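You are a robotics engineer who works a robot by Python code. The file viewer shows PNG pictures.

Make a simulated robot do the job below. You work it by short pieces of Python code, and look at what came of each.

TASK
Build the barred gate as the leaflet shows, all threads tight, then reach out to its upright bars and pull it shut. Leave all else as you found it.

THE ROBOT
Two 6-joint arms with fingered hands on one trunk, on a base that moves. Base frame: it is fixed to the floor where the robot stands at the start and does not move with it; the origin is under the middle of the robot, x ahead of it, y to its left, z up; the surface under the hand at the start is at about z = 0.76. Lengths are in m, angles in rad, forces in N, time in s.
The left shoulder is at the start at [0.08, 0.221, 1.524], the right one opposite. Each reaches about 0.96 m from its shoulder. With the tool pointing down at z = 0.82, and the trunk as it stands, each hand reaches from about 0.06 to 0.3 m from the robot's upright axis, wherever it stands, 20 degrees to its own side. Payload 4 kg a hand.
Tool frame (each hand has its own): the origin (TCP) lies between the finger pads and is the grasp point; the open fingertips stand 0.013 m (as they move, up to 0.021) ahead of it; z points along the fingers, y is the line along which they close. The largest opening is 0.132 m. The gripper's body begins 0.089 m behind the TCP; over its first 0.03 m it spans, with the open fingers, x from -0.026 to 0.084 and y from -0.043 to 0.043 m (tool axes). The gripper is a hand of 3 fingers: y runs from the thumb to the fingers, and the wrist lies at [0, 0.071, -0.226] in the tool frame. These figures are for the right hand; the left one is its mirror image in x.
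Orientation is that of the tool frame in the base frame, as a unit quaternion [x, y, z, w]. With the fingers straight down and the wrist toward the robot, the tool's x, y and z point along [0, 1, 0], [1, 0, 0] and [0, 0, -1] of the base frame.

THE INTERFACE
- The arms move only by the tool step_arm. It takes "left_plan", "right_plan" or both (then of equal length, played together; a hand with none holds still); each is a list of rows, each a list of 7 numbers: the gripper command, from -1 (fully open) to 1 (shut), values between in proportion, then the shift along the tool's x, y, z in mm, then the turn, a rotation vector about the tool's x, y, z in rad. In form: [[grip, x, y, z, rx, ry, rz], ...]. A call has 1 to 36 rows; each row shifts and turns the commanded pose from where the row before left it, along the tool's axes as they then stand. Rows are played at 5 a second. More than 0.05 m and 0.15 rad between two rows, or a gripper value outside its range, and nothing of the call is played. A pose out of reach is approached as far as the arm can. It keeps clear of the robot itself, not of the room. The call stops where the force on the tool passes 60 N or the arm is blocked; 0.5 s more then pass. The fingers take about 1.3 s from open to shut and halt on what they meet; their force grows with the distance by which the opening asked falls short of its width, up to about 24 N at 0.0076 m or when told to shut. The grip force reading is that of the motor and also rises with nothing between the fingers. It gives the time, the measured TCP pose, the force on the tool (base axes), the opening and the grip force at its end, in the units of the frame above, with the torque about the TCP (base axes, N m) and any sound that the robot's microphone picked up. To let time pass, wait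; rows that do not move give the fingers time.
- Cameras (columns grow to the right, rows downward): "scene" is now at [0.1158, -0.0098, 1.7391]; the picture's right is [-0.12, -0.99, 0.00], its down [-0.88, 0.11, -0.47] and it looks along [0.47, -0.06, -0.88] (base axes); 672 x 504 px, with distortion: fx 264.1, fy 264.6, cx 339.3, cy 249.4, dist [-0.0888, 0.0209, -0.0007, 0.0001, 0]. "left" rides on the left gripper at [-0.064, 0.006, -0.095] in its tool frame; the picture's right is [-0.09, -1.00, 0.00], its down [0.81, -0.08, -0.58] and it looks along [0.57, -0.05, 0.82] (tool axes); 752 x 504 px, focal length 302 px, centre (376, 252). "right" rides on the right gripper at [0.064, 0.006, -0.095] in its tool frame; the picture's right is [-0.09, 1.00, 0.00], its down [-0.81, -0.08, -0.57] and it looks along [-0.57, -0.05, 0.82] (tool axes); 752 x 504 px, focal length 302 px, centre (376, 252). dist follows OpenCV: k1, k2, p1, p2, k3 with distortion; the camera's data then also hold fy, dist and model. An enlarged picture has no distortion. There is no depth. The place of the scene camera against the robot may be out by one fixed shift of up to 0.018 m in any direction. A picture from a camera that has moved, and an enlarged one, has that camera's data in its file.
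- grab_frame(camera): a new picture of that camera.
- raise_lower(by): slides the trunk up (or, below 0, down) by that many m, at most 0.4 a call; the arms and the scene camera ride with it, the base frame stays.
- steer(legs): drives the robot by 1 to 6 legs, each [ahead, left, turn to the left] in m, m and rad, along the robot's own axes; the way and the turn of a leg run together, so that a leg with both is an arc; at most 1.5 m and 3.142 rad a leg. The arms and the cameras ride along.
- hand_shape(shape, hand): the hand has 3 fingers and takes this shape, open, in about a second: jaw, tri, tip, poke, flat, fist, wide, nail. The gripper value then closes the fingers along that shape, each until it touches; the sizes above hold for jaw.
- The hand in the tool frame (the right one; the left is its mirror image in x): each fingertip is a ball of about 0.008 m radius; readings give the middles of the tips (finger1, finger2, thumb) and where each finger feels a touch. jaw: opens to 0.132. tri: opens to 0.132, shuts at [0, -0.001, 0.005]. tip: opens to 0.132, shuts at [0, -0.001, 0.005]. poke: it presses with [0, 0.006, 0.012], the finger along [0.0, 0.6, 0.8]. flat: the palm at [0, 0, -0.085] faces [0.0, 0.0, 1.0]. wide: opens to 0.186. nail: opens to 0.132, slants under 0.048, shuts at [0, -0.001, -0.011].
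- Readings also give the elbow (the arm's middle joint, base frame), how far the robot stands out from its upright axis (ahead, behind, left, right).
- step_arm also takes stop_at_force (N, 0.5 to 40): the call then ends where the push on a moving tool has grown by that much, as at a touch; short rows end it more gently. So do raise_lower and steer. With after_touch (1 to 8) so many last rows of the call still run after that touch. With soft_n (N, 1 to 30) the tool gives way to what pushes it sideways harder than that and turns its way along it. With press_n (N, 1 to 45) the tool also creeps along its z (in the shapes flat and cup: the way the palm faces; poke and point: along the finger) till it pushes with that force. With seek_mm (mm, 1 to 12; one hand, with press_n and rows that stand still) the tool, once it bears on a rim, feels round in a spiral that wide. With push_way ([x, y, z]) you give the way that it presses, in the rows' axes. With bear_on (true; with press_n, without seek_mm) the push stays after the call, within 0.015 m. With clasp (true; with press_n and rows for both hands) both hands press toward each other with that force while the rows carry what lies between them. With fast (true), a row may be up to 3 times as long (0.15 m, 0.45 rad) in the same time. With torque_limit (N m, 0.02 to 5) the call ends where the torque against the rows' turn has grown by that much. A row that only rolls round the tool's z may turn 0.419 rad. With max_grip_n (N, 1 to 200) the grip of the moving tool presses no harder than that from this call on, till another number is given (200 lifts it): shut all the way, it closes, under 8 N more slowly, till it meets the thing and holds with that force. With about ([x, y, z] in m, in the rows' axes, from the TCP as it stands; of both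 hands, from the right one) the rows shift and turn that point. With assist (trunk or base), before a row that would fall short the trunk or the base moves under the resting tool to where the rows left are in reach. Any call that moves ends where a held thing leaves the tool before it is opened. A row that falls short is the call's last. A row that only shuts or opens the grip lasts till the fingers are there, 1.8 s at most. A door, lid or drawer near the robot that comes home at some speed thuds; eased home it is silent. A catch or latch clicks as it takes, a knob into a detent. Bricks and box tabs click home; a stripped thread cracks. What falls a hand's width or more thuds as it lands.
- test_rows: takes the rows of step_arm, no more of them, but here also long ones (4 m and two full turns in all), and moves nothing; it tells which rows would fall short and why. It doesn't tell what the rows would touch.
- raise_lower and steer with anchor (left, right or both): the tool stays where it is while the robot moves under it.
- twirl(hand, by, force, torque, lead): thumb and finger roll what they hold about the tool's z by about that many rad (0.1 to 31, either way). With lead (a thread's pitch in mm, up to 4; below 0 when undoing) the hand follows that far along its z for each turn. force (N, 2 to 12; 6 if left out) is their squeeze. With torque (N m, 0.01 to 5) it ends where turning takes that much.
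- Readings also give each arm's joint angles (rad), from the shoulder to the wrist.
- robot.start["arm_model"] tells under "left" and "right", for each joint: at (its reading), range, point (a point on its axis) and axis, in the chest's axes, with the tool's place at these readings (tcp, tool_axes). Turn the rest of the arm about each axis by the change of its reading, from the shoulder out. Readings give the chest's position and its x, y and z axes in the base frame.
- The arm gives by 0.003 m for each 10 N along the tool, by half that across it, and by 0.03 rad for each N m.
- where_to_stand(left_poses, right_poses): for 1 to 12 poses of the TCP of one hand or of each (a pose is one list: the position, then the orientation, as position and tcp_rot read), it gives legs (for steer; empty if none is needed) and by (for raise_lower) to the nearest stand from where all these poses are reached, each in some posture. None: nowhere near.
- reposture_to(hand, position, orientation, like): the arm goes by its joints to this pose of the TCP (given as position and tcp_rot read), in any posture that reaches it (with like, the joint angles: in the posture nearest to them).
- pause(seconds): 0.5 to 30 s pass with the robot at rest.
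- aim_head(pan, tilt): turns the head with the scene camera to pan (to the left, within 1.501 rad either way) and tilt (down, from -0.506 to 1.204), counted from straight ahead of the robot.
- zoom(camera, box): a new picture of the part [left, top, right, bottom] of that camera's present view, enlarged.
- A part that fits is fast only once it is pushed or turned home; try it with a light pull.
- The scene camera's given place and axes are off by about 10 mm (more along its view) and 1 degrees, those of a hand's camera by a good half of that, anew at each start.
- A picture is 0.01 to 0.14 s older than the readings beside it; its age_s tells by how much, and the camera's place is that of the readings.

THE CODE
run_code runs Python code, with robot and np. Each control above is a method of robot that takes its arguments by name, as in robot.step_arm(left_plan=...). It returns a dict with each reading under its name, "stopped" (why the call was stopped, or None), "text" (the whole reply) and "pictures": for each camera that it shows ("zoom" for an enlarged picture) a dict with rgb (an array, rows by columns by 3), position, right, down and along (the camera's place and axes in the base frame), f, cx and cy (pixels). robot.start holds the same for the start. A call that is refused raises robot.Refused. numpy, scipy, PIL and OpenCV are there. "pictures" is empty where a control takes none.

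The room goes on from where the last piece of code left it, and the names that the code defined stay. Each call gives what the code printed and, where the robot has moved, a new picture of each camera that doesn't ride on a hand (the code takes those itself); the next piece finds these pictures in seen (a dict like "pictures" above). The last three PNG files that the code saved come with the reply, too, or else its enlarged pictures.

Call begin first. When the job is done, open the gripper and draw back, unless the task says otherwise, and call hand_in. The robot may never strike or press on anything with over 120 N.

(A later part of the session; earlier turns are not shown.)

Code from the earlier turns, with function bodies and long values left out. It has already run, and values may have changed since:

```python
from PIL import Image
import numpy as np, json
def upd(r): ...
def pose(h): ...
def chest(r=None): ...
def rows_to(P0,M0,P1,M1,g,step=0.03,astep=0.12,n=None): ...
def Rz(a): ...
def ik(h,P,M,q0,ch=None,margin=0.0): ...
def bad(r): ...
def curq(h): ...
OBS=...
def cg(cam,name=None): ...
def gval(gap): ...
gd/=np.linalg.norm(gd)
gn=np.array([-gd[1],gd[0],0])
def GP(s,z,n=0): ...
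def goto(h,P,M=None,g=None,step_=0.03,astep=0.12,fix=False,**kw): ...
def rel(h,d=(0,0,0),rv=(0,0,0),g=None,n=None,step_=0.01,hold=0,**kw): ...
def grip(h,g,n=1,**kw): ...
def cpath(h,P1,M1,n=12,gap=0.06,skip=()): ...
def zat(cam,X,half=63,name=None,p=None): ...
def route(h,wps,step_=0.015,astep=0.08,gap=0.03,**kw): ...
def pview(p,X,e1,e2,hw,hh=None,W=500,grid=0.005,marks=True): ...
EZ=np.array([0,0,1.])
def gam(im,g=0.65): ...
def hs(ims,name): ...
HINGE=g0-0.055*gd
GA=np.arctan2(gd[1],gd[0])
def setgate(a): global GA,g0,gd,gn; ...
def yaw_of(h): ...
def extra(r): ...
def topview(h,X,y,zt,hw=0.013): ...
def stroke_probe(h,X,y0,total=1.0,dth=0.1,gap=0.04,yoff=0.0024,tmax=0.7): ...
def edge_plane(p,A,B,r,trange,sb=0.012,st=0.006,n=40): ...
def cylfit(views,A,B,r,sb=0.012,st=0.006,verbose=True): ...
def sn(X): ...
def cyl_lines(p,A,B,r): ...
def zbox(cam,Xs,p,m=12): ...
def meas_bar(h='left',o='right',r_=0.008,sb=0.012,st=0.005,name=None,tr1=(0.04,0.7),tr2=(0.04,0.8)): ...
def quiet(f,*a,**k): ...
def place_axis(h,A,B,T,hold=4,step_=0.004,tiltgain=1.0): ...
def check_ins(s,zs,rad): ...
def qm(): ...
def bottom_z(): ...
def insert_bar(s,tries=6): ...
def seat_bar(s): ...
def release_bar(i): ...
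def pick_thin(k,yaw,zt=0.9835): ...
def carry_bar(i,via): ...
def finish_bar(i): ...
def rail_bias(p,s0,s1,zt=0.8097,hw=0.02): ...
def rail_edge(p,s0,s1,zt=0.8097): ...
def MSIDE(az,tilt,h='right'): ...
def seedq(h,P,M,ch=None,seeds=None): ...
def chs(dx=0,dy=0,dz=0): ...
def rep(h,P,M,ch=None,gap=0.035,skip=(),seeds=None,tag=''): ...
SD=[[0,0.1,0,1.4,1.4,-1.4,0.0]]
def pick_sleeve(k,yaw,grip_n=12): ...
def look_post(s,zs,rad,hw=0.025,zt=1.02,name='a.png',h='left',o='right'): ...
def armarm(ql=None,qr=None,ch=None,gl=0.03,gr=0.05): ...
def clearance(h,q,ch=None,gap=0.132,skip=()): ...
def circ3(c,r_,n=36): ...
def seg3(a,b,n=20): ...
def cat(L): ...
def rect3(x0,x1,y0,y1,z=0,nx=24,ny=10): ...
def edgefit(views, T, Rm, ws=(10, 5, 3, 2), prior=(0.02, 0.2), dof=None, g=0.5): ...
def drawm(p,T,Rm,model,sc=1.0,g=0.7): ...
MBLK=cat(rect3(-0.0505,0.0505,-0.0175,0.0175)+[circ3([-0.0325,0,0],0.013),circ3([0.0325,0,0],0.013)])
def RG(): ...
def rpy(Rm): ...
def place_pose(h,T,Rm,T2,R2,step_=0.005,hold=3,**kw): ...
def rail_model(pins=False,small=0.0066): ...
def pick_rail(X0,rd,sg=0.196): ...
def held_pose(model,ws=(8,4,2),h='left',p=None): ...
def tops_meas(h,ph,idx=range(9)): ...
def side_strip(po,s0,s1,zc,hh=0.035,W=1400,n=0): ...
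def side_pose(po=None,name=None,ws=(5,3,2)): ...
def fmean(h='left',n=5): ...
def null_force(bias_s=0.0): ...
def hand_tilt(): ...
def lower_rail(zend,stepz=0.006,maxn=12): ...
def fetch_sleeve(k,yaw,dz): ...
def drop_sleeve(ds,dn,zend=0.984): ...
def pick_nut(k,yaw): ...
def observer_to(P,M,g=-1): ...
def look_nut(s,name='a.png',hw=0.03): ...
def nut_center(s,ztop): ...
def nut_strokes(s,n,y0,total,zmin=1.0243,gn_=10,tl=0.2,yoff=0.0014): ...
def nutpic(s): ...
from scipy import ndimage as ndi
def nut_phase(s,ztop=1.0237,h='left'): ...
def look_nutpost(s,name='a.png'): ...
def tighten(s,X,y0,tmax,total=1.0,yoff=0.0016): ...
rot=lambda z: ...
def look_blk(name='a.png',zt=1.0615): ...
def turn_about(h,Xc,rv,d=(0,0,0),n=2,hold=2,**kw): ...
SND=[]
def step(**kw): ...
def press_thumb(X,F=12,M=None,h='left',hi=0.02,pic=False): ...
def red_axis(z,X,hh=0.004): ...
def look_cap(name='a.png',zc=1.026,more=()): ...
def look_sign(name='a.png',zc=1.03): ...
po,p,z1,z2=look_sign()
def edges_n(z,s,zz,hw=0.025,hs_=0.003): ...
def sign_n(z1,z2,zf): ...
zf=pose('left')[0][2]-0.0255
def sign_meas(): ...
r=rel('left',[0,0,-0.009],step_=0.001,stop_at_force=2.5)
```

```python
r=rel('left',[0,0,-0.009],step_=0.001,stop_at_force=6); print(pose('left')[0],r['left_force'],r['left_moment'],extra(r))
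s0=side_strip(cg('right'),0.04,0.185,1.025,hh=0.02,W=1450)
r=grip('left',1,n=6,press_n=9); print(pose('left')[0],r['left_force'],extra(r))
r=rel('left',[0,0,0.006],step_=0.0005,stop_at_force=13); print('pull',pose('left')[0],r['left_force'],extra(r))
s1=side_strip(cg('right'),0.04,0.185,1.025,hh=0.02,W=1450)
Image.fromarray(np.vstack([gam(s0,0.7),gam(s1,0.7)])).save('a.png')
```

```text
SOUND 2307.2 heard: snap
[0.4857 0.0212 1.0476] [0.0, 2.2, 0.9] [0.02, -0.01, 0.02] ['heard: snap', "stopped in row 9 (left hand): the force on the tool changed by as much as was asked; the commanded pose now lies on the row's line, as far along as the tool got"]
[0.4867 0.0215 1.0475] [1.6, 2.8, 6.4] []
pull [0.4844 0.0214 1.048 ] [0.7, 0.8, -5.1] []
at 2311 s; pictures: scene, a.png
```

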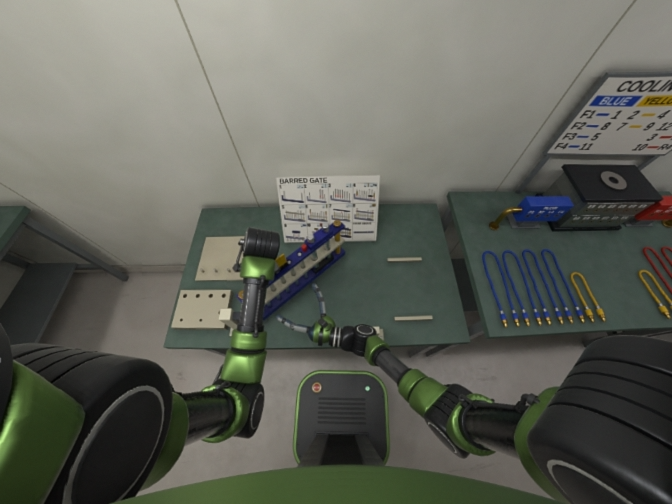

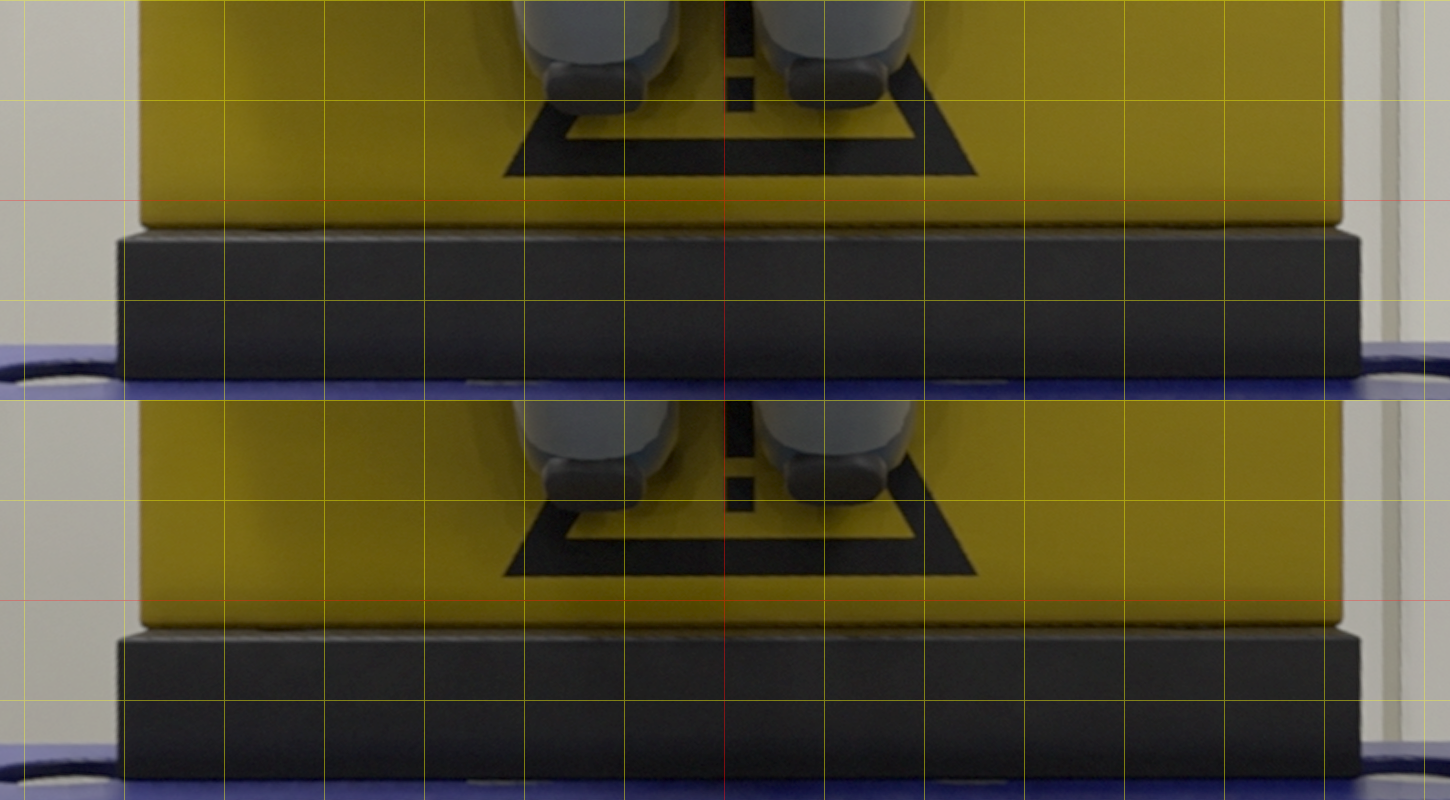

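```python
r=grip('left',gval(0.04),max_grip_n=18); r=rel('left',[0,0,0.075],step_=0.008,stop_at_force=4); print(extra(r),pose('left')[0])
OBS['gsign']=(GP(0.055,1.065),GP(0.17,1.065),0.01); OBS['gsign2']=(GP(0.055,1.035),GP(0.17,1.035),0.015)
r=route('left',[((0.50,0.12,1.14),-125),((0.52,0.33,1.14),-105)],gap=0.04); assert r is not None
for P_,M_ in [(GP(0.2,1.03,-0.21),MSIDE(44,-3)),(GP(0.2,1.03,-0.19),MSIDE(44,0)),(GP(0.2,1.0,-0.16),MSIDE(44,0))]:
    c=cpath('right',P_,M_,gap=0.132); print(c)
    if c[0]<0.001 and c[1][0]>0.03: r=route('right',[(P_,M_)],gap=0.132); break
po=cg('right'); ps=cg('scene')
hs([gam(po['rgb'],0.8),gam(zbox('scene',[GP(-0.08,0.76),GP(0.44,0.76),GP(0.44,1.08),GP(-0.03,1.08),[0.33,-0.38,0.76],[0.9,0.04,1.03]],ps)['rgb'],0.8)],'a.png')
```

```text
[] [0.4857 0.0221 1.1245]
(np.float64(0.0), (np.float64(0.09760682308582683), 'toprail', 0), array([-0.2247, -0.351 ,  0.    ,  1.4287,  1.7707, -1.2978, -0.5594]))
at 2326 s; pictures: scene, a.png
```

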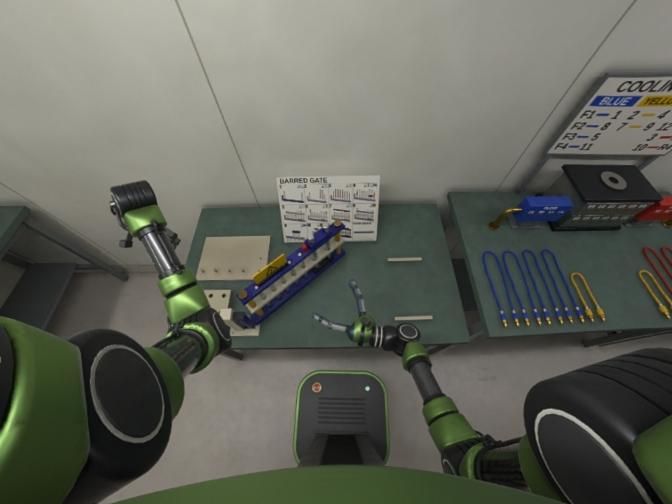

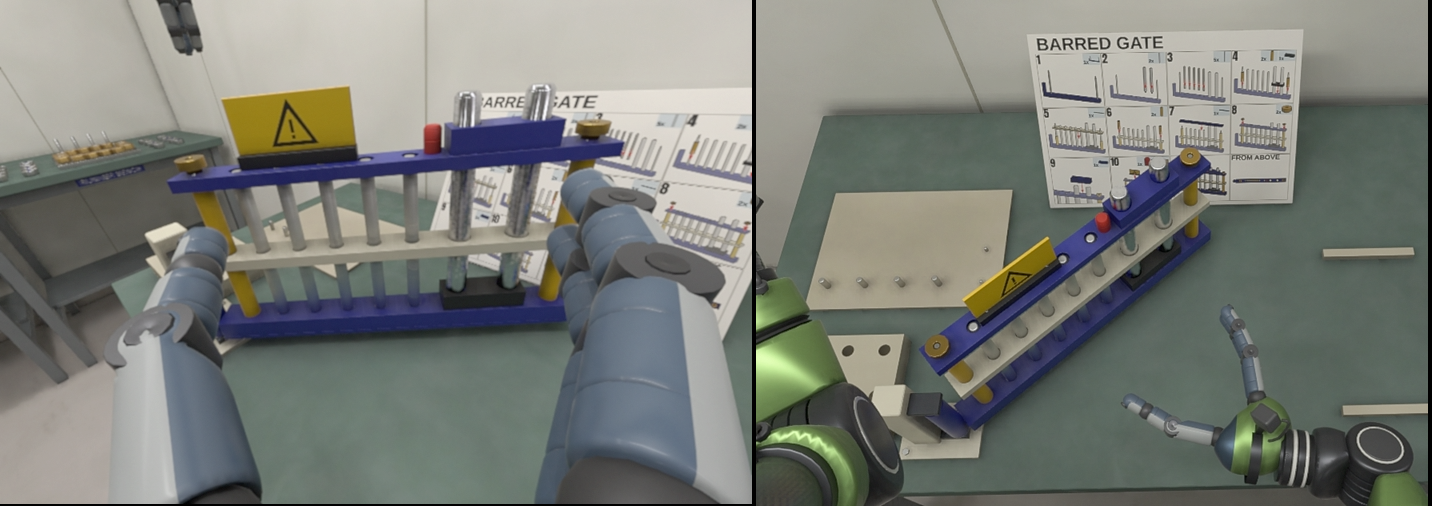

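```python
GA0=GA
def hold_pose(a,tl=5,s=0.2553,n=0.004,z=0.953):
    a_=np.radians(a); d=np.array([np.cos(a_),np.sin(a_),0]); nn=np.array([-d[1],d[0],0])
    P=HINGE+(0.055+s)*d+n*nn; P=P.copy(); P[2]=z; return P,MSIDE(a+90,tl)
gate_keys=tuple(k for k in OBS if k not in ('hinge','leaftop','leafmid','stop','barrel','leafL'))
rng=np.array(robot.start['arm_model']['right']['range']); print(rng)
cp=chest()[0]; res=[]
for tl in (5,20):
 for bx in (-0.05,-0.12,-0.2):
  for by in (-0.2,-0.1,0.0,-0.3):
   for dz in (-0.1,-0.2,-0.3):
    ch=chs(bx-cp[0],by-cp[1],dz); q=None; em=0; cm=9; mg=9; Q=[]
    P,M=hold_pose(-45.9,tl,n=-0.06); q,e=seedq('right',P,M,ch,SD); em=e
    if em>1e-3: continue
    for a,n in [(-45.9,0.004),(-55,0.004),(-65,0.004),(-75,0.004),(-84,0.004),(-92,0.004),(-90,-0.07)]:
        P,M=hold_pose(a,tl,n=n); q,e=ik('right',P,M,q,ch); em=max(em,e); Q.append(q)
        if em>1e-3: break
        cm=min(cm,clearance('right',q,ch,gap=0.09,skip=gate_keys)[0]); m=np.minimum(q-rng[:,0],rng[:,1]-q); mg=min(mg,np.delete(m,2).min())
    if em<1e-3: res.append((round(mg,2),round(cm,3),tl,bx,by,dz,np.round(Q[0],2),np.round(Q[-2],2)))
for x in sorted(res,key=lambda x:-x[0])[:14]: print(x)
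```

```text
[[-1.8675  1.8675]
 [-1.1519  2.1642]
 [ 0.      0.    ]
 [ 0.0349  2.5656]
 [-2.8623  2.8623]
 [-2.0071  2.0071]
 [-3.002   3.002 ]]
(np.float64(0.6), np.float64(0.082), 5, -0.12, -0.2, -0.2, array([-0.25,  0.48,  0.  ,  0.93,  1.56, -1.21, -0.09]), array([-0.8 , -0.31,  0.  ,  1.89,  2.02,  0.16, -0.38]))
(np.float64(0.59), np.float64(0.137), 20, -0.12, -0.1, -0.1, array([-0.08,  0.52,  0.  ,  0.73,  1.36, -1.35, -0.04]), array([-0.43, -0.42,  0.  ,  1.84,  1.14, -0.28,  0.61]))
(np.float64(0.55), np.float64(0.082), 5, -0.05, -0.2, -0.2, array([-0.29,  0.26,  0.  ,  1.27,  1.52, -1.18,  0.04]), array([-1.04, -0.43,  0.  ,  1.97,  1.68,  0.38, -0.03]))
(np.float64(0.5), np.float64(0.073), 5, -0.12, -0.3, -0.3, array([-0.42,  0.55,  0.  ,  1.11,  1.44, -1.06,  0.2 ]), array([-1.01, -0.09,  0.  ,  1.98, -0.76, -0.52,  2.34]))
(np.float64(0.5), np.float64(0.078), 20, -0.2, -0.3, -0.3, array([-0.38,  0.9 ,  0.  ,  0.65,  1.29, -1.13,  0.34]), array([-0.81,  0.1 ,  0.  ,  1.94, -0.17, -0.74,  1.96]))
(np.float64(0.49), np.float64(0.082), 5, -0.12, -0.1, -0.2, array([-0.06,  0.42,  0.  ,  1.02,  1.53, -1.39, -0.06]), array([-0.46, -0.47,  0.  ,  1.99,  1.48, -0.2 ,  0.14]))
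(np.float64(0.49), np.float64(0.137), 20, -0.12, 0.0, -0.1, array([ 0.11,  0.52,  0.  ,  0.73,  1.31, -1.52, -0.09]), array([ 0.06, -0.47,  0.  ,  1.87,  1.37, -0.73,  0.26]))
(np.float64(0.48), np.float64(0.082), 5, -0.05, -0.3, -0.2, array([-0.48,  0.38,  0.  ,  1.1 ,  1.56, -0.99, -0.02]), array([-1.2 , -0.19,  0.  ,  1.78,  1.74,  0.55, -0.1 ]))
(np.float64(0.46), np.float64(0.137), 20, -0.12, -0.3, -0.2, array([-0.43,  0.61,  0.  ,  0.88,  1.31, -1.07,  0.29]), array([-0.98, -0.09,  0.  ,  1.85, -0.56, -0.54,  2.37]))
(np.float64(0.45), np.float64(0.137), 20, -0.05, -0.1, -0.1, array([-0.09,  0.26,  0.  ,  1.14,  1.33, -1.36,  0.11]), array([-0.62, -0.58,  0.  ,  1.92,  0.99, -0.08,  0.8 ]))
(np.float64(0.44), np.float64(0.137), 20, -0.12, -0.2, -0.2, array([-0.26,  0.48,  0.  ,  1.1 ,  1.29, -1.25,  0.33]), array([-0.77, -0.29,  0.  ,  2.04, -0.18, -0.45,  1.99]))
(np.float64(0.44), np.float64(0.137), 20, -0.2, -0.1, -0.2, array([-0.07,  0.75,  0.  ,  0.63,  1.33, -1.38,  0.09]), array([-0.31, -0.25,  0.  ,  2.  ,  0.7 , -0.58,  1.08]))
(np.float64(0.43), np.float64(0.077), 5, -0.2, -0.3, -0.3, array([-0.37,  0.91,  0.  ,  0.46,  1.6 , -1.09, -0.13]), array([-0.83,  0.04,  0.  ,  1.84, -0.44, -0.41,  2.05]))
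(np.float64(0.42), np.float64(0.082), 5, -0.12, 0.0, -0.2, array([ 0.13,  0.43,  0.  ,  1.01,  1.5 , -1.58, -0.07]), array([ 0.06, -0.53,  0.  ,  2.03,  1.55, -0.72,  0.02]))
at 2326 s; pictures: none, as the robot has not moved
```

```python
d=np.array([-0.13,-0.02])-chest()[0][:2]; print(d)
cs=[(clearance('left',curq('left'),chs(d[0]*t,d[1]*t,0),gap=0.04),clearance('right',curq('right'),chs(d[0]*t,d[1]*t,0))) for t in (0.25,0.5,0.75,1)]; print(cs)
ce=(clearance('left',curq('left'),chs(d[0],d[1],-0.12),gap=0.04),clearance('right',curq('right'),chs(d[0],d[1],-0.12))); print(ce)
assert min(min(a[0],b[0]) for a,b in cs+[ce])>0.03
r=upd(robot.steer(legs=[[float(d[0]),float(d[1]),0]])); print(extra(r),r['stopped'],r['robot x, y, heading'])
P,M=hold_pose(np.degrees(GA),15,n=-0.10)
r=route('right',[(P+[0,0,0.12],M)],gap=0.132); print(r is not None)
ps=cg('scene'); hs([gam(zat('scene',np.array([0.35,-0.345,0.79]),56,p=ps)['rgb'],0.8),gam(cg('right')['rgb'],0.8)],'a.png')
```

```text
[-0.1529  0.197 ]
[((np.float64(0.2378169751834988), 'gsign', 22), (np.float64(0.14993557835668125), 'stop', 19)), ((np.float64(0.2737442247943615), 'toprail', 33), (np.float64(0.16527947770790652), 'toprail', 1)), ((np.float64(0.31028157925063143), 'hinge', 0), (np.float64(0.15811983618579595), 'toprail', 1)), ((np.float64(0.3460834501766356), 'hinge', 0), (np.float64(0.15096351767864052), 'toprail', 1))]
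((np.float64(0.24809738309550178), 'table'), (np.float64(0.07977397399412767), 'table'))
[] None [-0.1317, -0.0192, 0.001]
True
at 2333 s; pictures: scene, a.png
```

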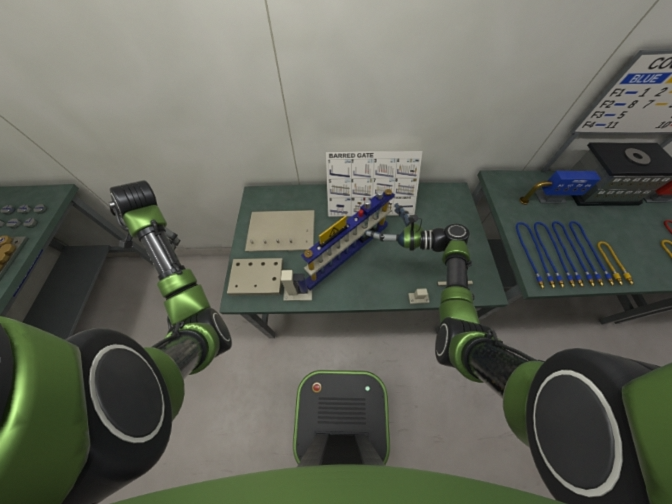

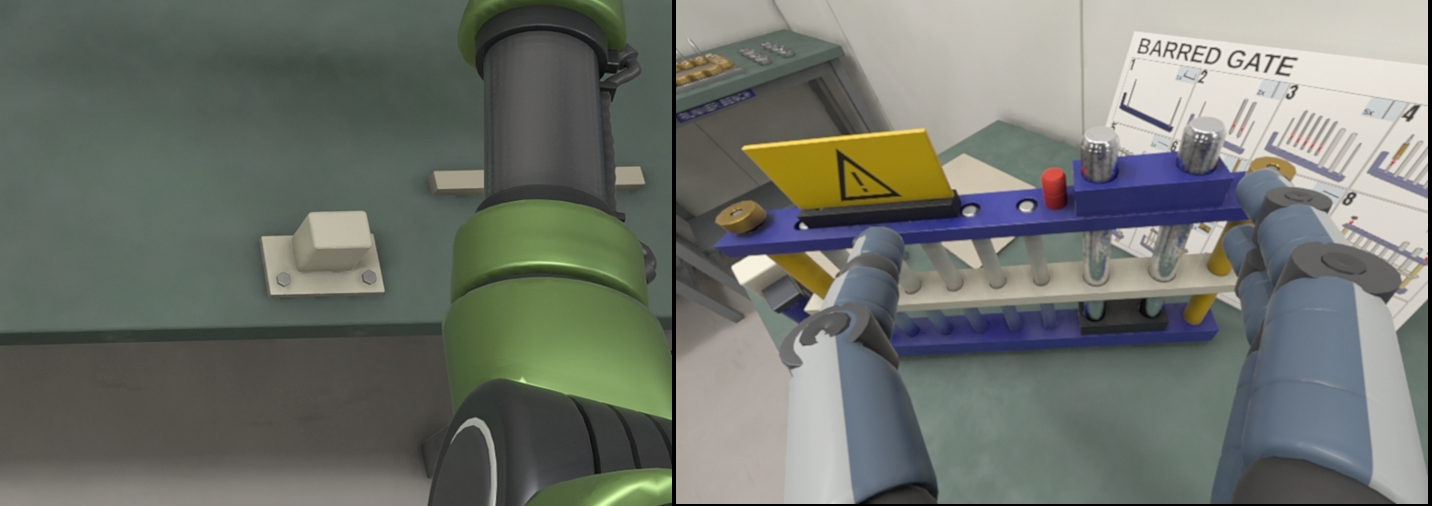

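```python
r=upd(robot.raise_lower(by=-0.12)); print(extra(r),r['stopped'],pose('right')[0],pose('left')[0])
r=grip('right',gval(0.087),max_grip_n=10)
P,M=hold_pose(np.degrees(GA),15,n=-0.045); r=route('right',[(P,M)],gap=0.087,step_=0.01); assert r is not None
r=goto('right',P,M)
rows=[]; Pp,Mp=pose('right')
for a,n in [(np.degrees(GA),0.004)]+[(a,0.004) for a in np.arange(-49,-93,-3.0)]+[(-91,-0.04),(-91,-0.08)]:
    Pn,Mn=hold_pose(a,15,n=n); rows+=rows_to(Pp,Mp,Pn,Mn,gval(0.087),n=1); Pp,Mp=Pn,Mn
print(robot.test_rows(right_plan=rows)['text'])
po=cg('right'); o=tops_meas('right',po,range(3,9)); P,M=pose('right'); print([np.round(sn(P+M@np.array(t))*1000,1) for t in r['right_fingertips']])
Tk,Rk,st=edgefit([(po,MBLK)],GP(0.3125,0.8337),RG(),ws=(4,2),dof=[1,1,0,0,0,0]); print(sn(Tk),st)
hs([gam(po['rgb'],0.8),gam(pview(po,GP(0.255,0.953),gd,EZ,0.1,0.067,W=750,grid=0.01),0.8)],'a.png')
```

```text
[] None [ 0.515  -0.1501  0.9527] [0.3694 0.5241 1.0225]
every row is in reach
right fingertips at the last pose, as now bent (base frame): [[0.293, -0.219, 0.962], [0.286, -0.219, 0.939], [0.29, -0.115, 0.951]]
   3 ds,dn [2.1 0.1] dia 9.7 1.0 2.21
   4 ds,dn [ 2.4 -2.5] dia 9.9 5.9 0.42
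   5 ds,dn [ 1.5 -2.3] dia 9.9 8.3 0.39
[array([308. , -38.4]), array([308.8, -44.1]), array([204.8, -41.3])]
[ 0.3133 -0.0002] (129, 0.36, 0.73)
at 2339 s; pictures: scene, a.png
```

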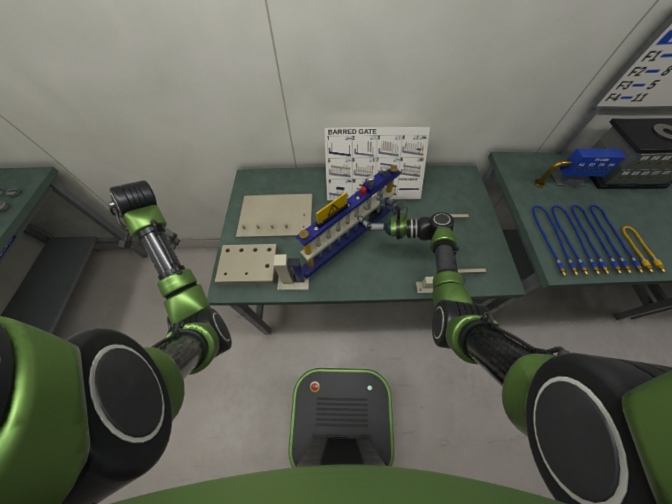

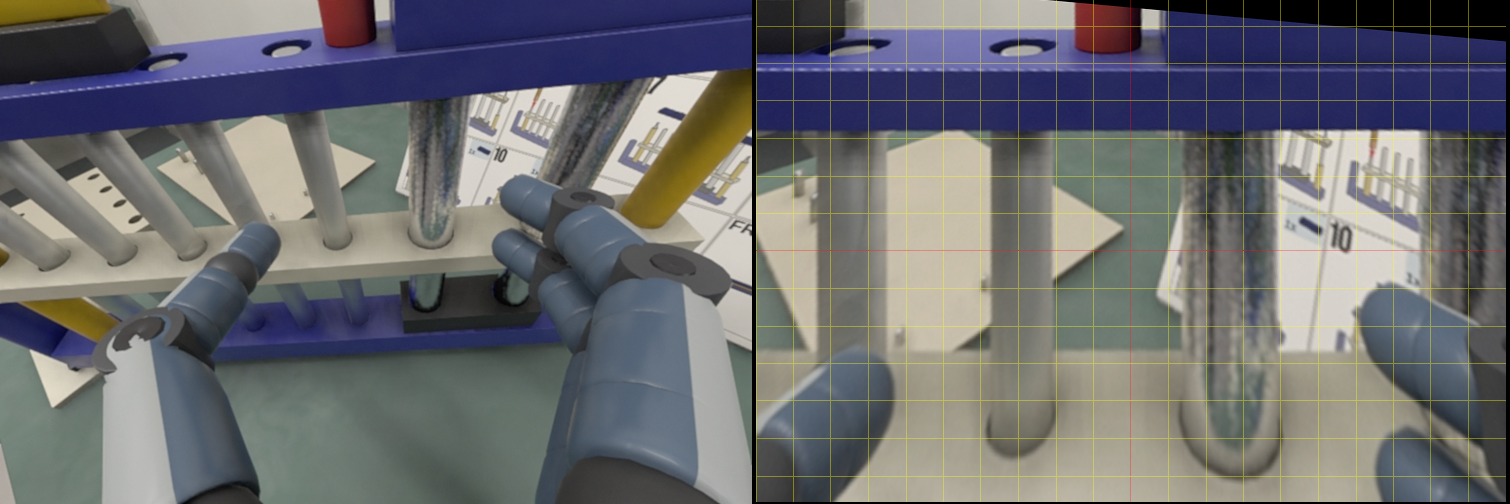

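```python
P,M=hold_pose(np.degrees(GA),15,s=0.2558,n=0.002); r=goto('right',P,M,step_=0.004,stop_at_force=2.5); print(extra(r),r['right_force'],r.get('right_touch'))
r=grip('right',1,max_grip_n=7); r=grip('right',1,n=4); P,M=pose('right')
print(r['right_finger_gap'],r['right_grasp_force'],r['right_force'],r['right_moment'],[None if t is None else (np.round(sn(P+M@np.array(t))*1000,1),round((P+M@np.array(t))[2],3)) for t in r['right_touch']])
print(sn(P),P); hs([gam(cg('right')['rgb'],0.8)],'a.png')
```

```text
[] [0.3, 0.1, 0.3] None
0.0651 6.7 [0.2, 1.5, -1.4] [-0.02, -0.01, 0.02] [(array([289.8,   6.1]), np.float64(0.962)), (array([290.3,   2.2]), np.float64(0.94)), (array([218. ,   0.3]), np.float64(0.951))]
[0.2544 0.0028] [ 0.5888 -0.0778  0.952 ]
at 2349 s; pictures: scene, a.png
```

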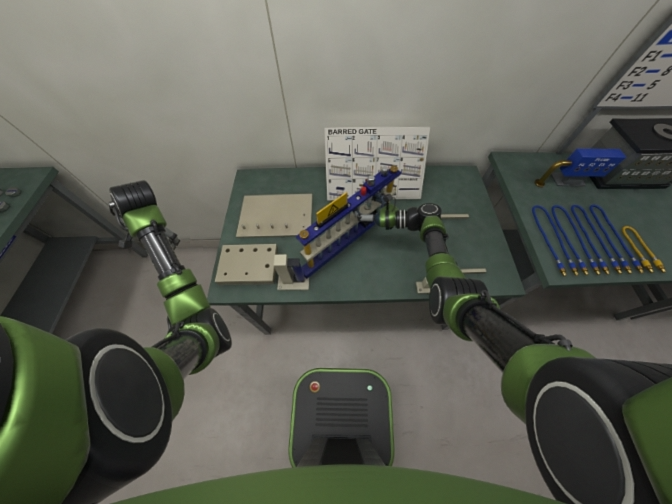

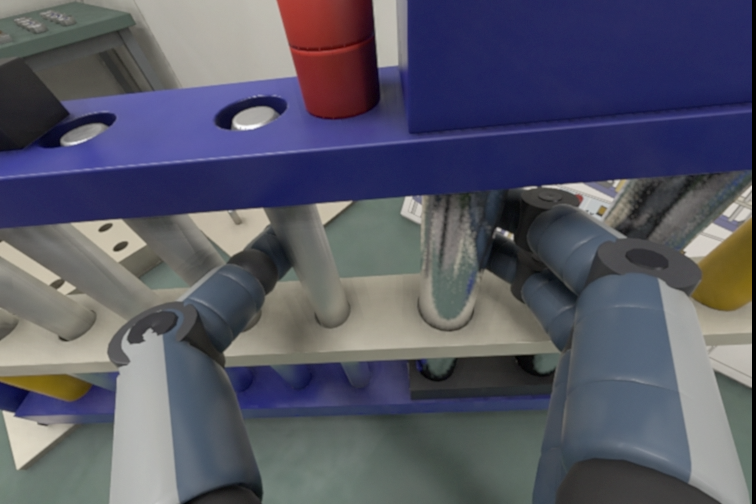

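```python
r=grip('right',1,n=3,max_grip_n=12); print(r['right_force'],r['right_grasp_force'])
PG0,MG0=pose('right'); AG0=np.degrees(GA)
def arc_pose(a):
    dR=Rz(np.radians(a-AG0)); H=np.array([HINGE[0],HINGE[1],0]); return H+dR@(PG0-H),dR@MG0
def hand_angle():
    P,_=pose('right'); v=P[:2]-HINGE[:2]; v0=PG0[:2]-HINGE[:2]
    return AG0+np.degrees(np.arctan2(v[1],v[0])-np.arctan2(v0[1],v0[0])),(np.linalg.norm(v)-np.linalg.norm(v0))*1000
def pull_to(a1,da=1.0,F=8,**kw):
    a0=hand_angle()[0]; n=max(1,int(np.ceil(abs(a1-a0)/da))); rows=[]; Pp,Mp=pose('right')
    for a in np.linspace(a0,a1,n+1)[1:]:
        Pn,Mn=arc_pose(a); rows+=rows_to(Pp,Mp,Pn,Mn,1,n=1); Pp,Mp=Pn,Mn
    r=step(right_plan=rows,stop_at_force=F,**kw); a,dr=hand_angle(); a_=np.radians(a); d=np.array([np.cos(a_),np.sin(a_),0]); nn=np.array([-d[1],d[0],0]); f=np.array(r['right_force'])
    print('angle',round(a,2),'dr',round(dr,1),'F s,n,z',np.round([f@d,f@nn,f[2]],1),'M',r['right_moment'],'gap',r['right_finger_gap'],extra(r)); return r
for a in (-55,-65,-75):
    r=pull_to(a)
    if bad(r): break
hs([gam(cg('right')['rgb'],0.8)],'a.png')
```

```text
[0.6, 2.5, -3.6] 12.0
angle -54.82 dr 1.3 F s,n,z [-1.7  1.8 -2.2] M [0.02, -0.01, -0.04] gap 0.063 []
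angle -65.32 dr -0.6 F s,n,z [-0.5  1.8  3.3] M [-0.05, -0.04, 0.0] gap 0.0628 []
angle -74.64 dr 0.3 F s,n,z [-2.6  1.8  5.7] M [0.04, 0.05, -0.03] gap 0.0628 []
at 2360 s; pictures: scene, a.png
```

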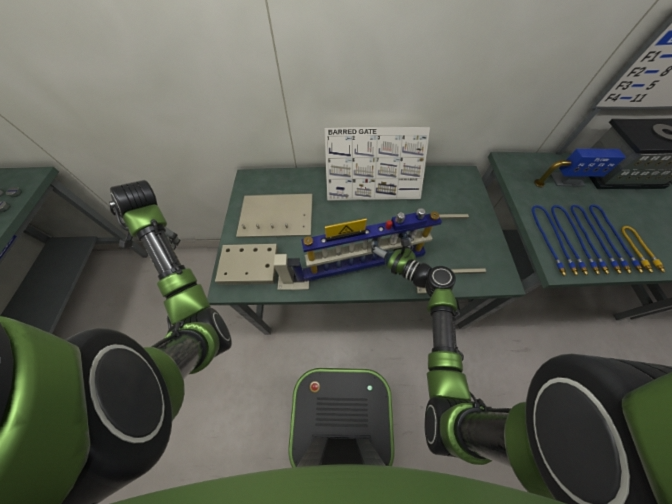

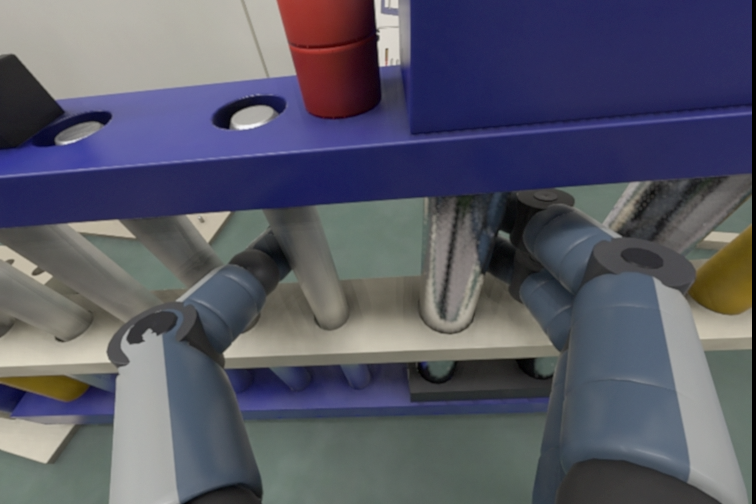

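```python
r=rel('right',[0,0,0.0012],n=1,hold=2); print(r['right_force']); PG0[2]=pose('right')[0][2]
r=pull_to(-85,da=0.8,F=6)
def look_stop(name='a.png'):
    ps=cg('scene'); z=zat('scene',np.array([0.36,-0.32,0.80]),56,p=ps); po=cg('right'); hs([gam(z['rgb'],0.7),gam(po['rgb'],0.8)],name); return z
z=look_stop()
```

```text
[0.6, 2.9, 3.9]
angle -84.95 dr 1.1 F s,n,z [0.8 1.3 2.1] M [0.02, 0.0, 0.07] gap 0.0621 []
at 2365 s; pictures: scene, a.png
```

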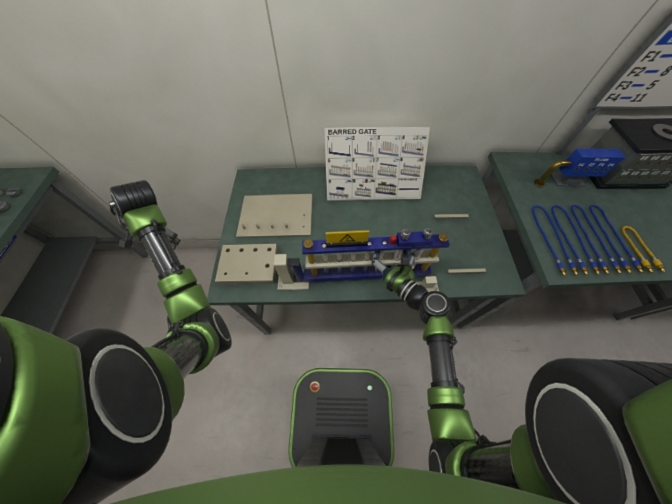

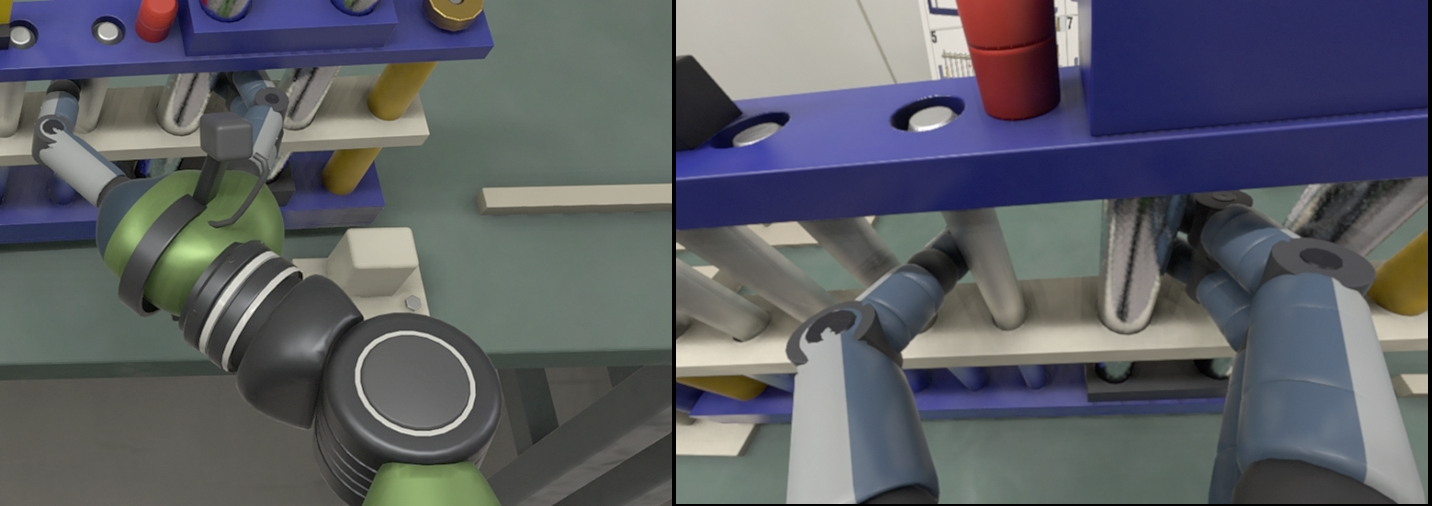

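```python
r=pull_to(-91,da=0.2,F=4); z=look_stop()
```

```text
SOUND 2370.2 heard: click
angle -86.14 dr -1.1 F s,n,z [1.3 0.5 2.4] M [-0.01, 0.02, 0.05] gap 0.0612 ['heard: click', "stopped in row 11 (right hand): the force on the tool changed by as much as was asked; the commanded pose now lies on the row's line, as far along as the tool got"]
at 2370 s; pictures: scene, a.png
```

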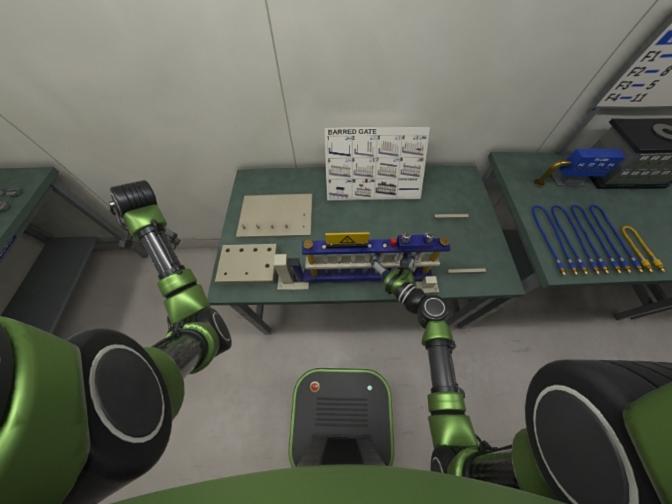

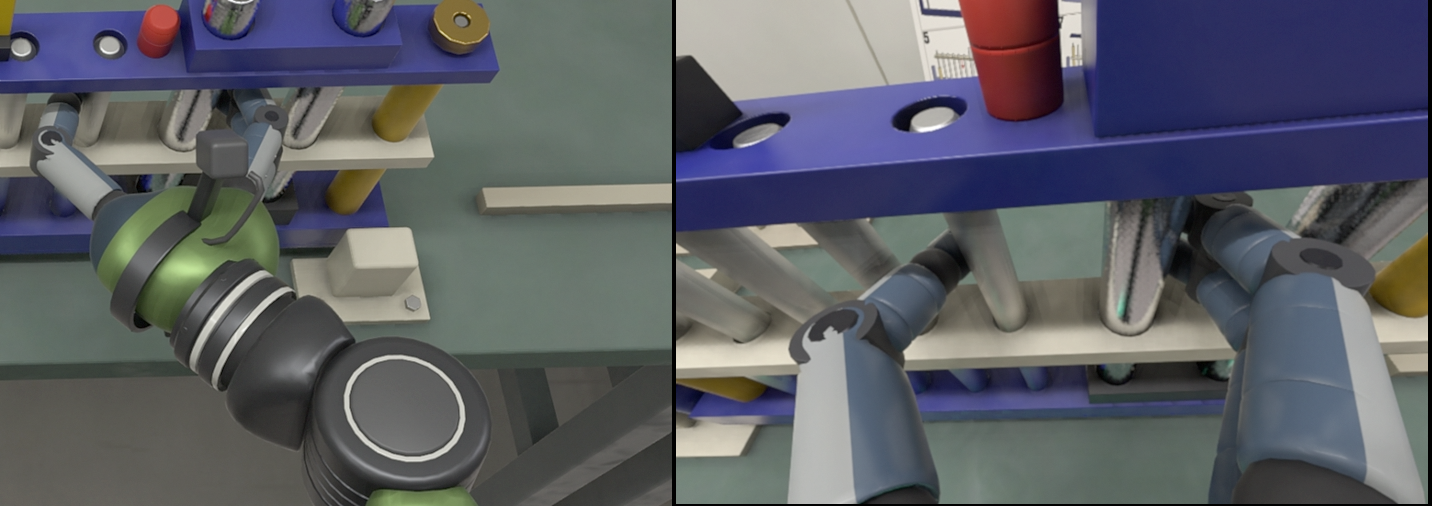

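```python
z0=z
r=pull_to(-89,da=0.12,F=6); z1=look_stop()
a=np.asarray(z0['rgb']).astype(float); b=np.asarray(z1['rgb']).astype(float)
hs([gam(z0['rgb'],0.7),gam(z1['rgb'],0.7)],'a.png')
```

```text
angle -86.15 dr -0.7 F s,n,z [0.1 2.4 3.8] M [-0.03, 0.01, 0.16] gap 0.0611 ["stopped in row 6 (right hand): the force on the tool changed by as much as was asked; the commanded pose now lies on the row's line, as far along as the tool got"]
at 2374 s; pictures: scene, a.png
```

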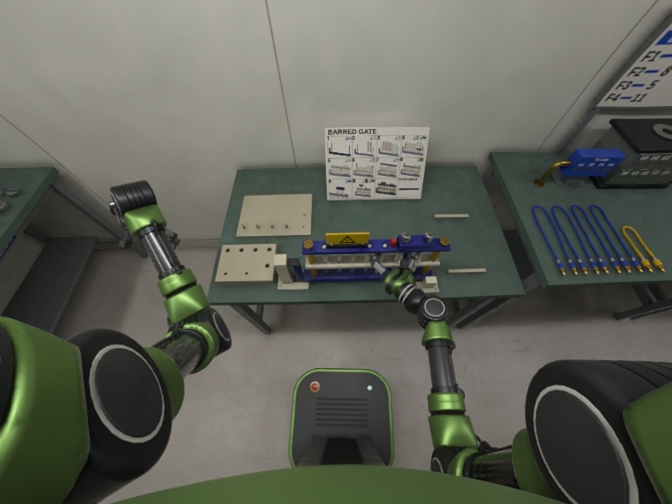

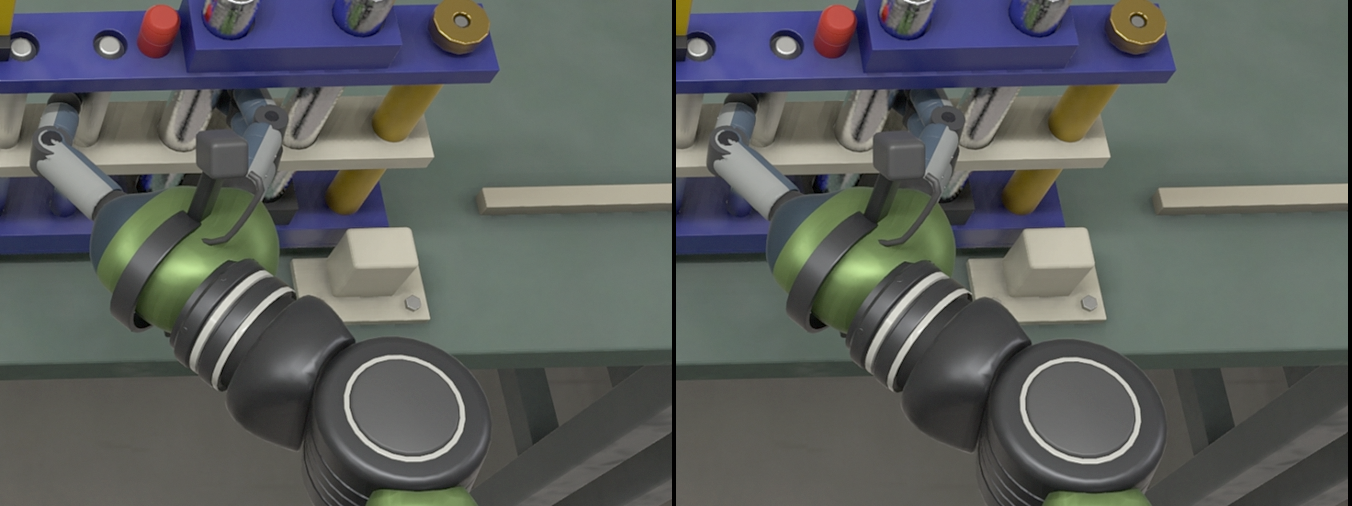

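```python
r=grip('right',gval(0.087)); r=grip('right',gval(0.087),n=3); print(r['right_force'],r['right_finger_gap'],r.get('right_touch'))
setgate(np.radians(-86.5)); po=cg('right'); o=tops_meas('right',po,range(4,6)); P,M=pose('right'); print([np.round(sn(P+M@np.array(t))*1000,1) for t in r['right_fingertips']])
hs([gam(po['rgb'],0.8),gam(pview(po,GP(0.255,0.953),gd,EZ,0.1,0.067,W=750,grid=0.01),0.8)],'a.png')
```

```text
[0.2, 0.2, 0.0] 0.0883 None
   4 ds,dn [-1.8  0.4] dia 10.4 8.5 0.62
   5 ds,dn [-0.1 -0.9] dia 11.7 8.7 3.31
[array([304.4,  10.9]), array([305.6,   4.4]), array([200.2,   7.7])]
at 2379 s; pictures: scene, a.png
```

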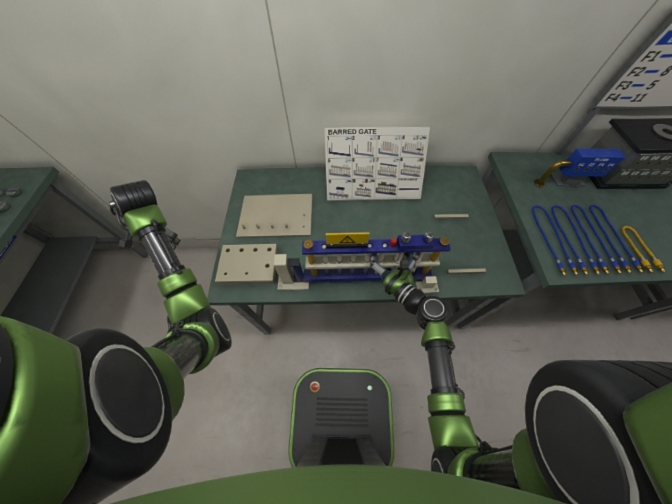

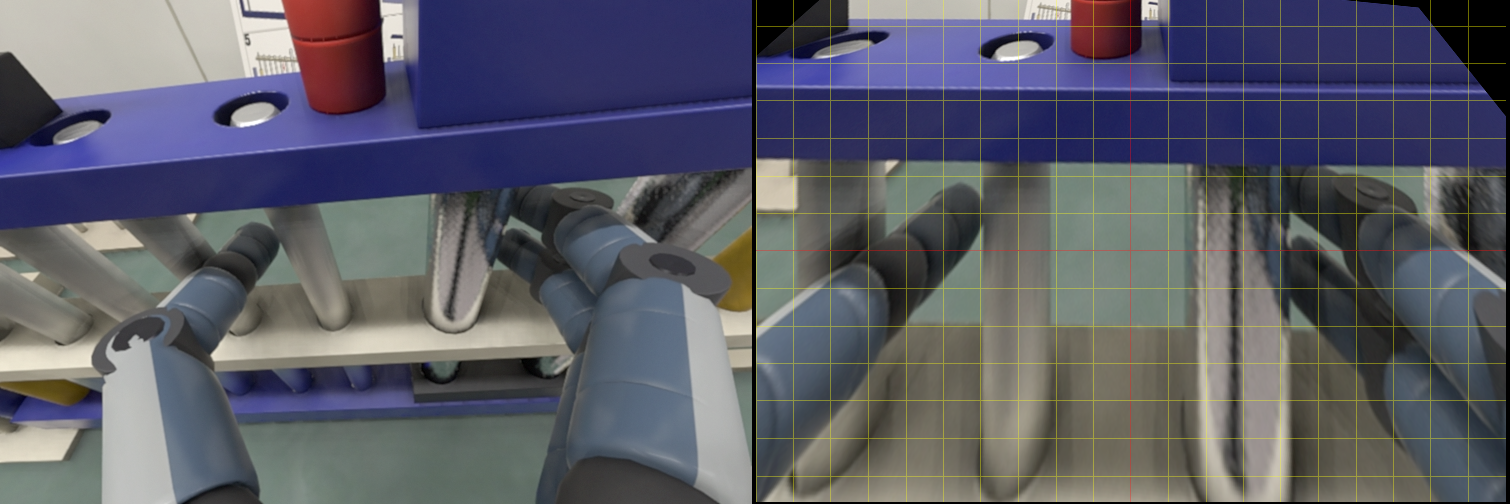

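```python
r=rel('right',-0.035*gn+0.001*gd,step_=0.004,stop_at_force=2.5); print(extra(r),r['right_force']); assert not bad(r)
r=rel('right',-0.04*gn,step_=0.01); print(extra(r),sn(pose('right')[0]))
# update the obstacle model to the shut gate
OBS['mid']=(GP(-0.01,0.903),GP(0.41,0.903),0.021); OBS['toprail']=(GP(0,1.0),GP(0.41,1.0),0.022); OBS['blueblk']=(GP(0.275,1.021),GP(0.35,1.021),0.02); OBS['cap']=(GP(0.2475,1.01),GP(0.2475,1.03),0.009)
OBS['gsign']=(GP(0.055,1.065),GP(0.17,1.065),0.01); OBS['gsign2']=(GP(0.055,1.035),GP(0.17,1.035),0.015); OBS['sl1']=(GP(0,0.81),GP(0,0.99),0.011); OBS['sl2']=(GP(0.4,0.81),GP(0.4,0.99),0.011)
print(clearance('right',curq('right'),gap=0.087))
r=upd(robot.steer(legs=[[-0.10,0,0]])); print(extra(r),r['stopped'],pose('right')[0])
r=grip('right',-1,max_grip_n=200)
r=upd(robot.raise_lower(by=0.10)); print(extra(r),pose('right')[0],clearance('right',curq('right')),clearance('left',curq('left')))
po=cg('right'); ps=cg('scene')
hs([gam(po['rgb'],0.8),gam(zbox('scene',[GP(-0.1,0.76),GP(0.48,0.76),GP(0.44,1.08),GP(-0.03,1.08),[0.3,-0.4,0.76],[0.9,0.04,1.03]],ps)['rgb'],0.8)],'a.png')
```

```text
[] [-0.1, -0.5, -0.4]
[] [ 0.2543 -0.072 ]
(np.float64(0.04574824859474085), 'toprail', 0)
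[] None [ 0.2186 -0.171   0.9502]
[] [ 0.2182 -0.1705  1.0507] (np.float64(0.14420733738086214), 'blueblk', 0) (np.float64(0.31387359354261174), 'hinge', 0)
at 2387 s; pictures: scene, a.png
```

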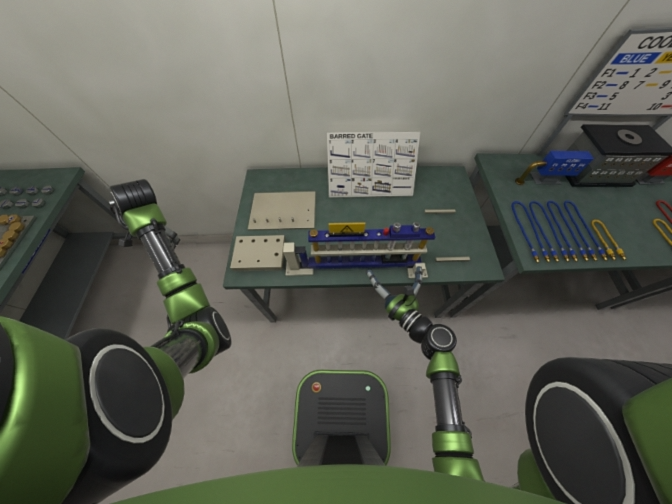

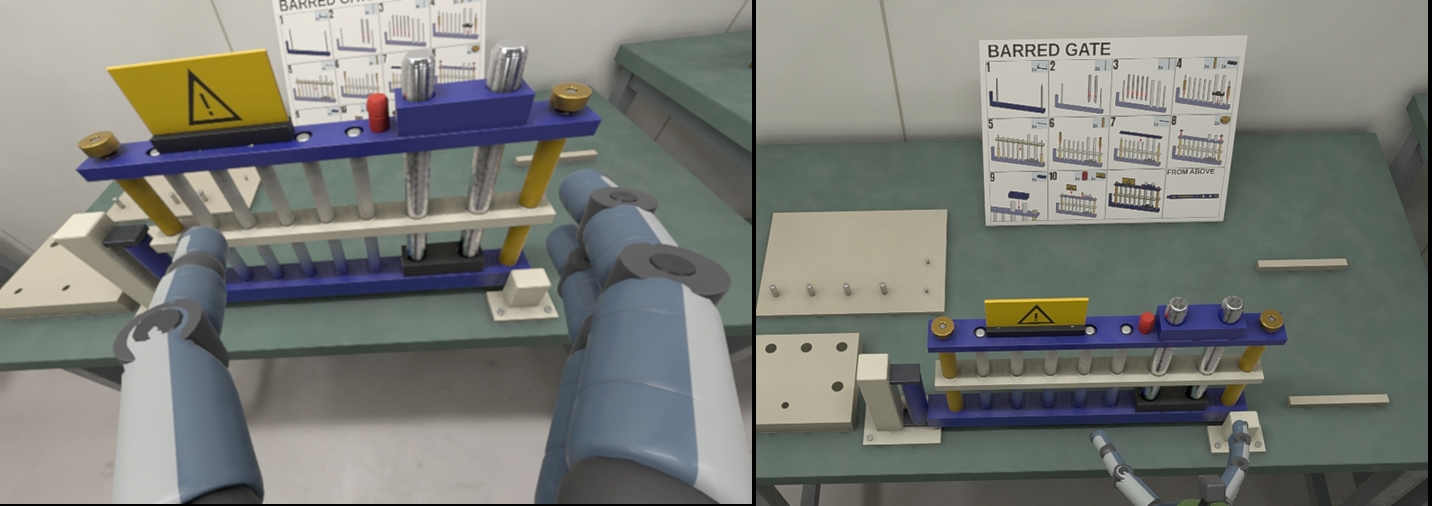

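```python
r=grip('left',-1,max_grip_n=200); r=upd(robot.pause(seconds=4)); print(extra(r),r['left_finger_gap'],r['right_finger_gap'])
po=cg('right')
z=zat('right',GP(0.42,0.80,-0.02),70,p=po)
s1=side_strip(po,-0.03,0.43,1.02,hh=0.06,W=1500); s2=side_strip(po,-0.03,0.43,0.86,hh=0.085,W=1500)
Image.fromarray(np.vstack([gam(s1,0.8),gam(s2,0.8)])).save('a.png'); hs([gam(z['rgb'],0.7)],'b.png')
Tk,Rk,st=edgefit([(po,MBLK)],GP(0.3125,0.8337),RG(),ws=(4,2),dof=[1,1,0,0,0,0]); print(sn(Tk),st,SND)
```

```text
[] 0.1313 0.1312
[ 0.313  -0.0037] (140, 0.4, 0.66) [(2231.7, 'heard: snap'), (2307.2, 'heard: snap'), (2370.2, 'heard: click')]
at 2392 s; pictures: scene, a.png, b.png
```

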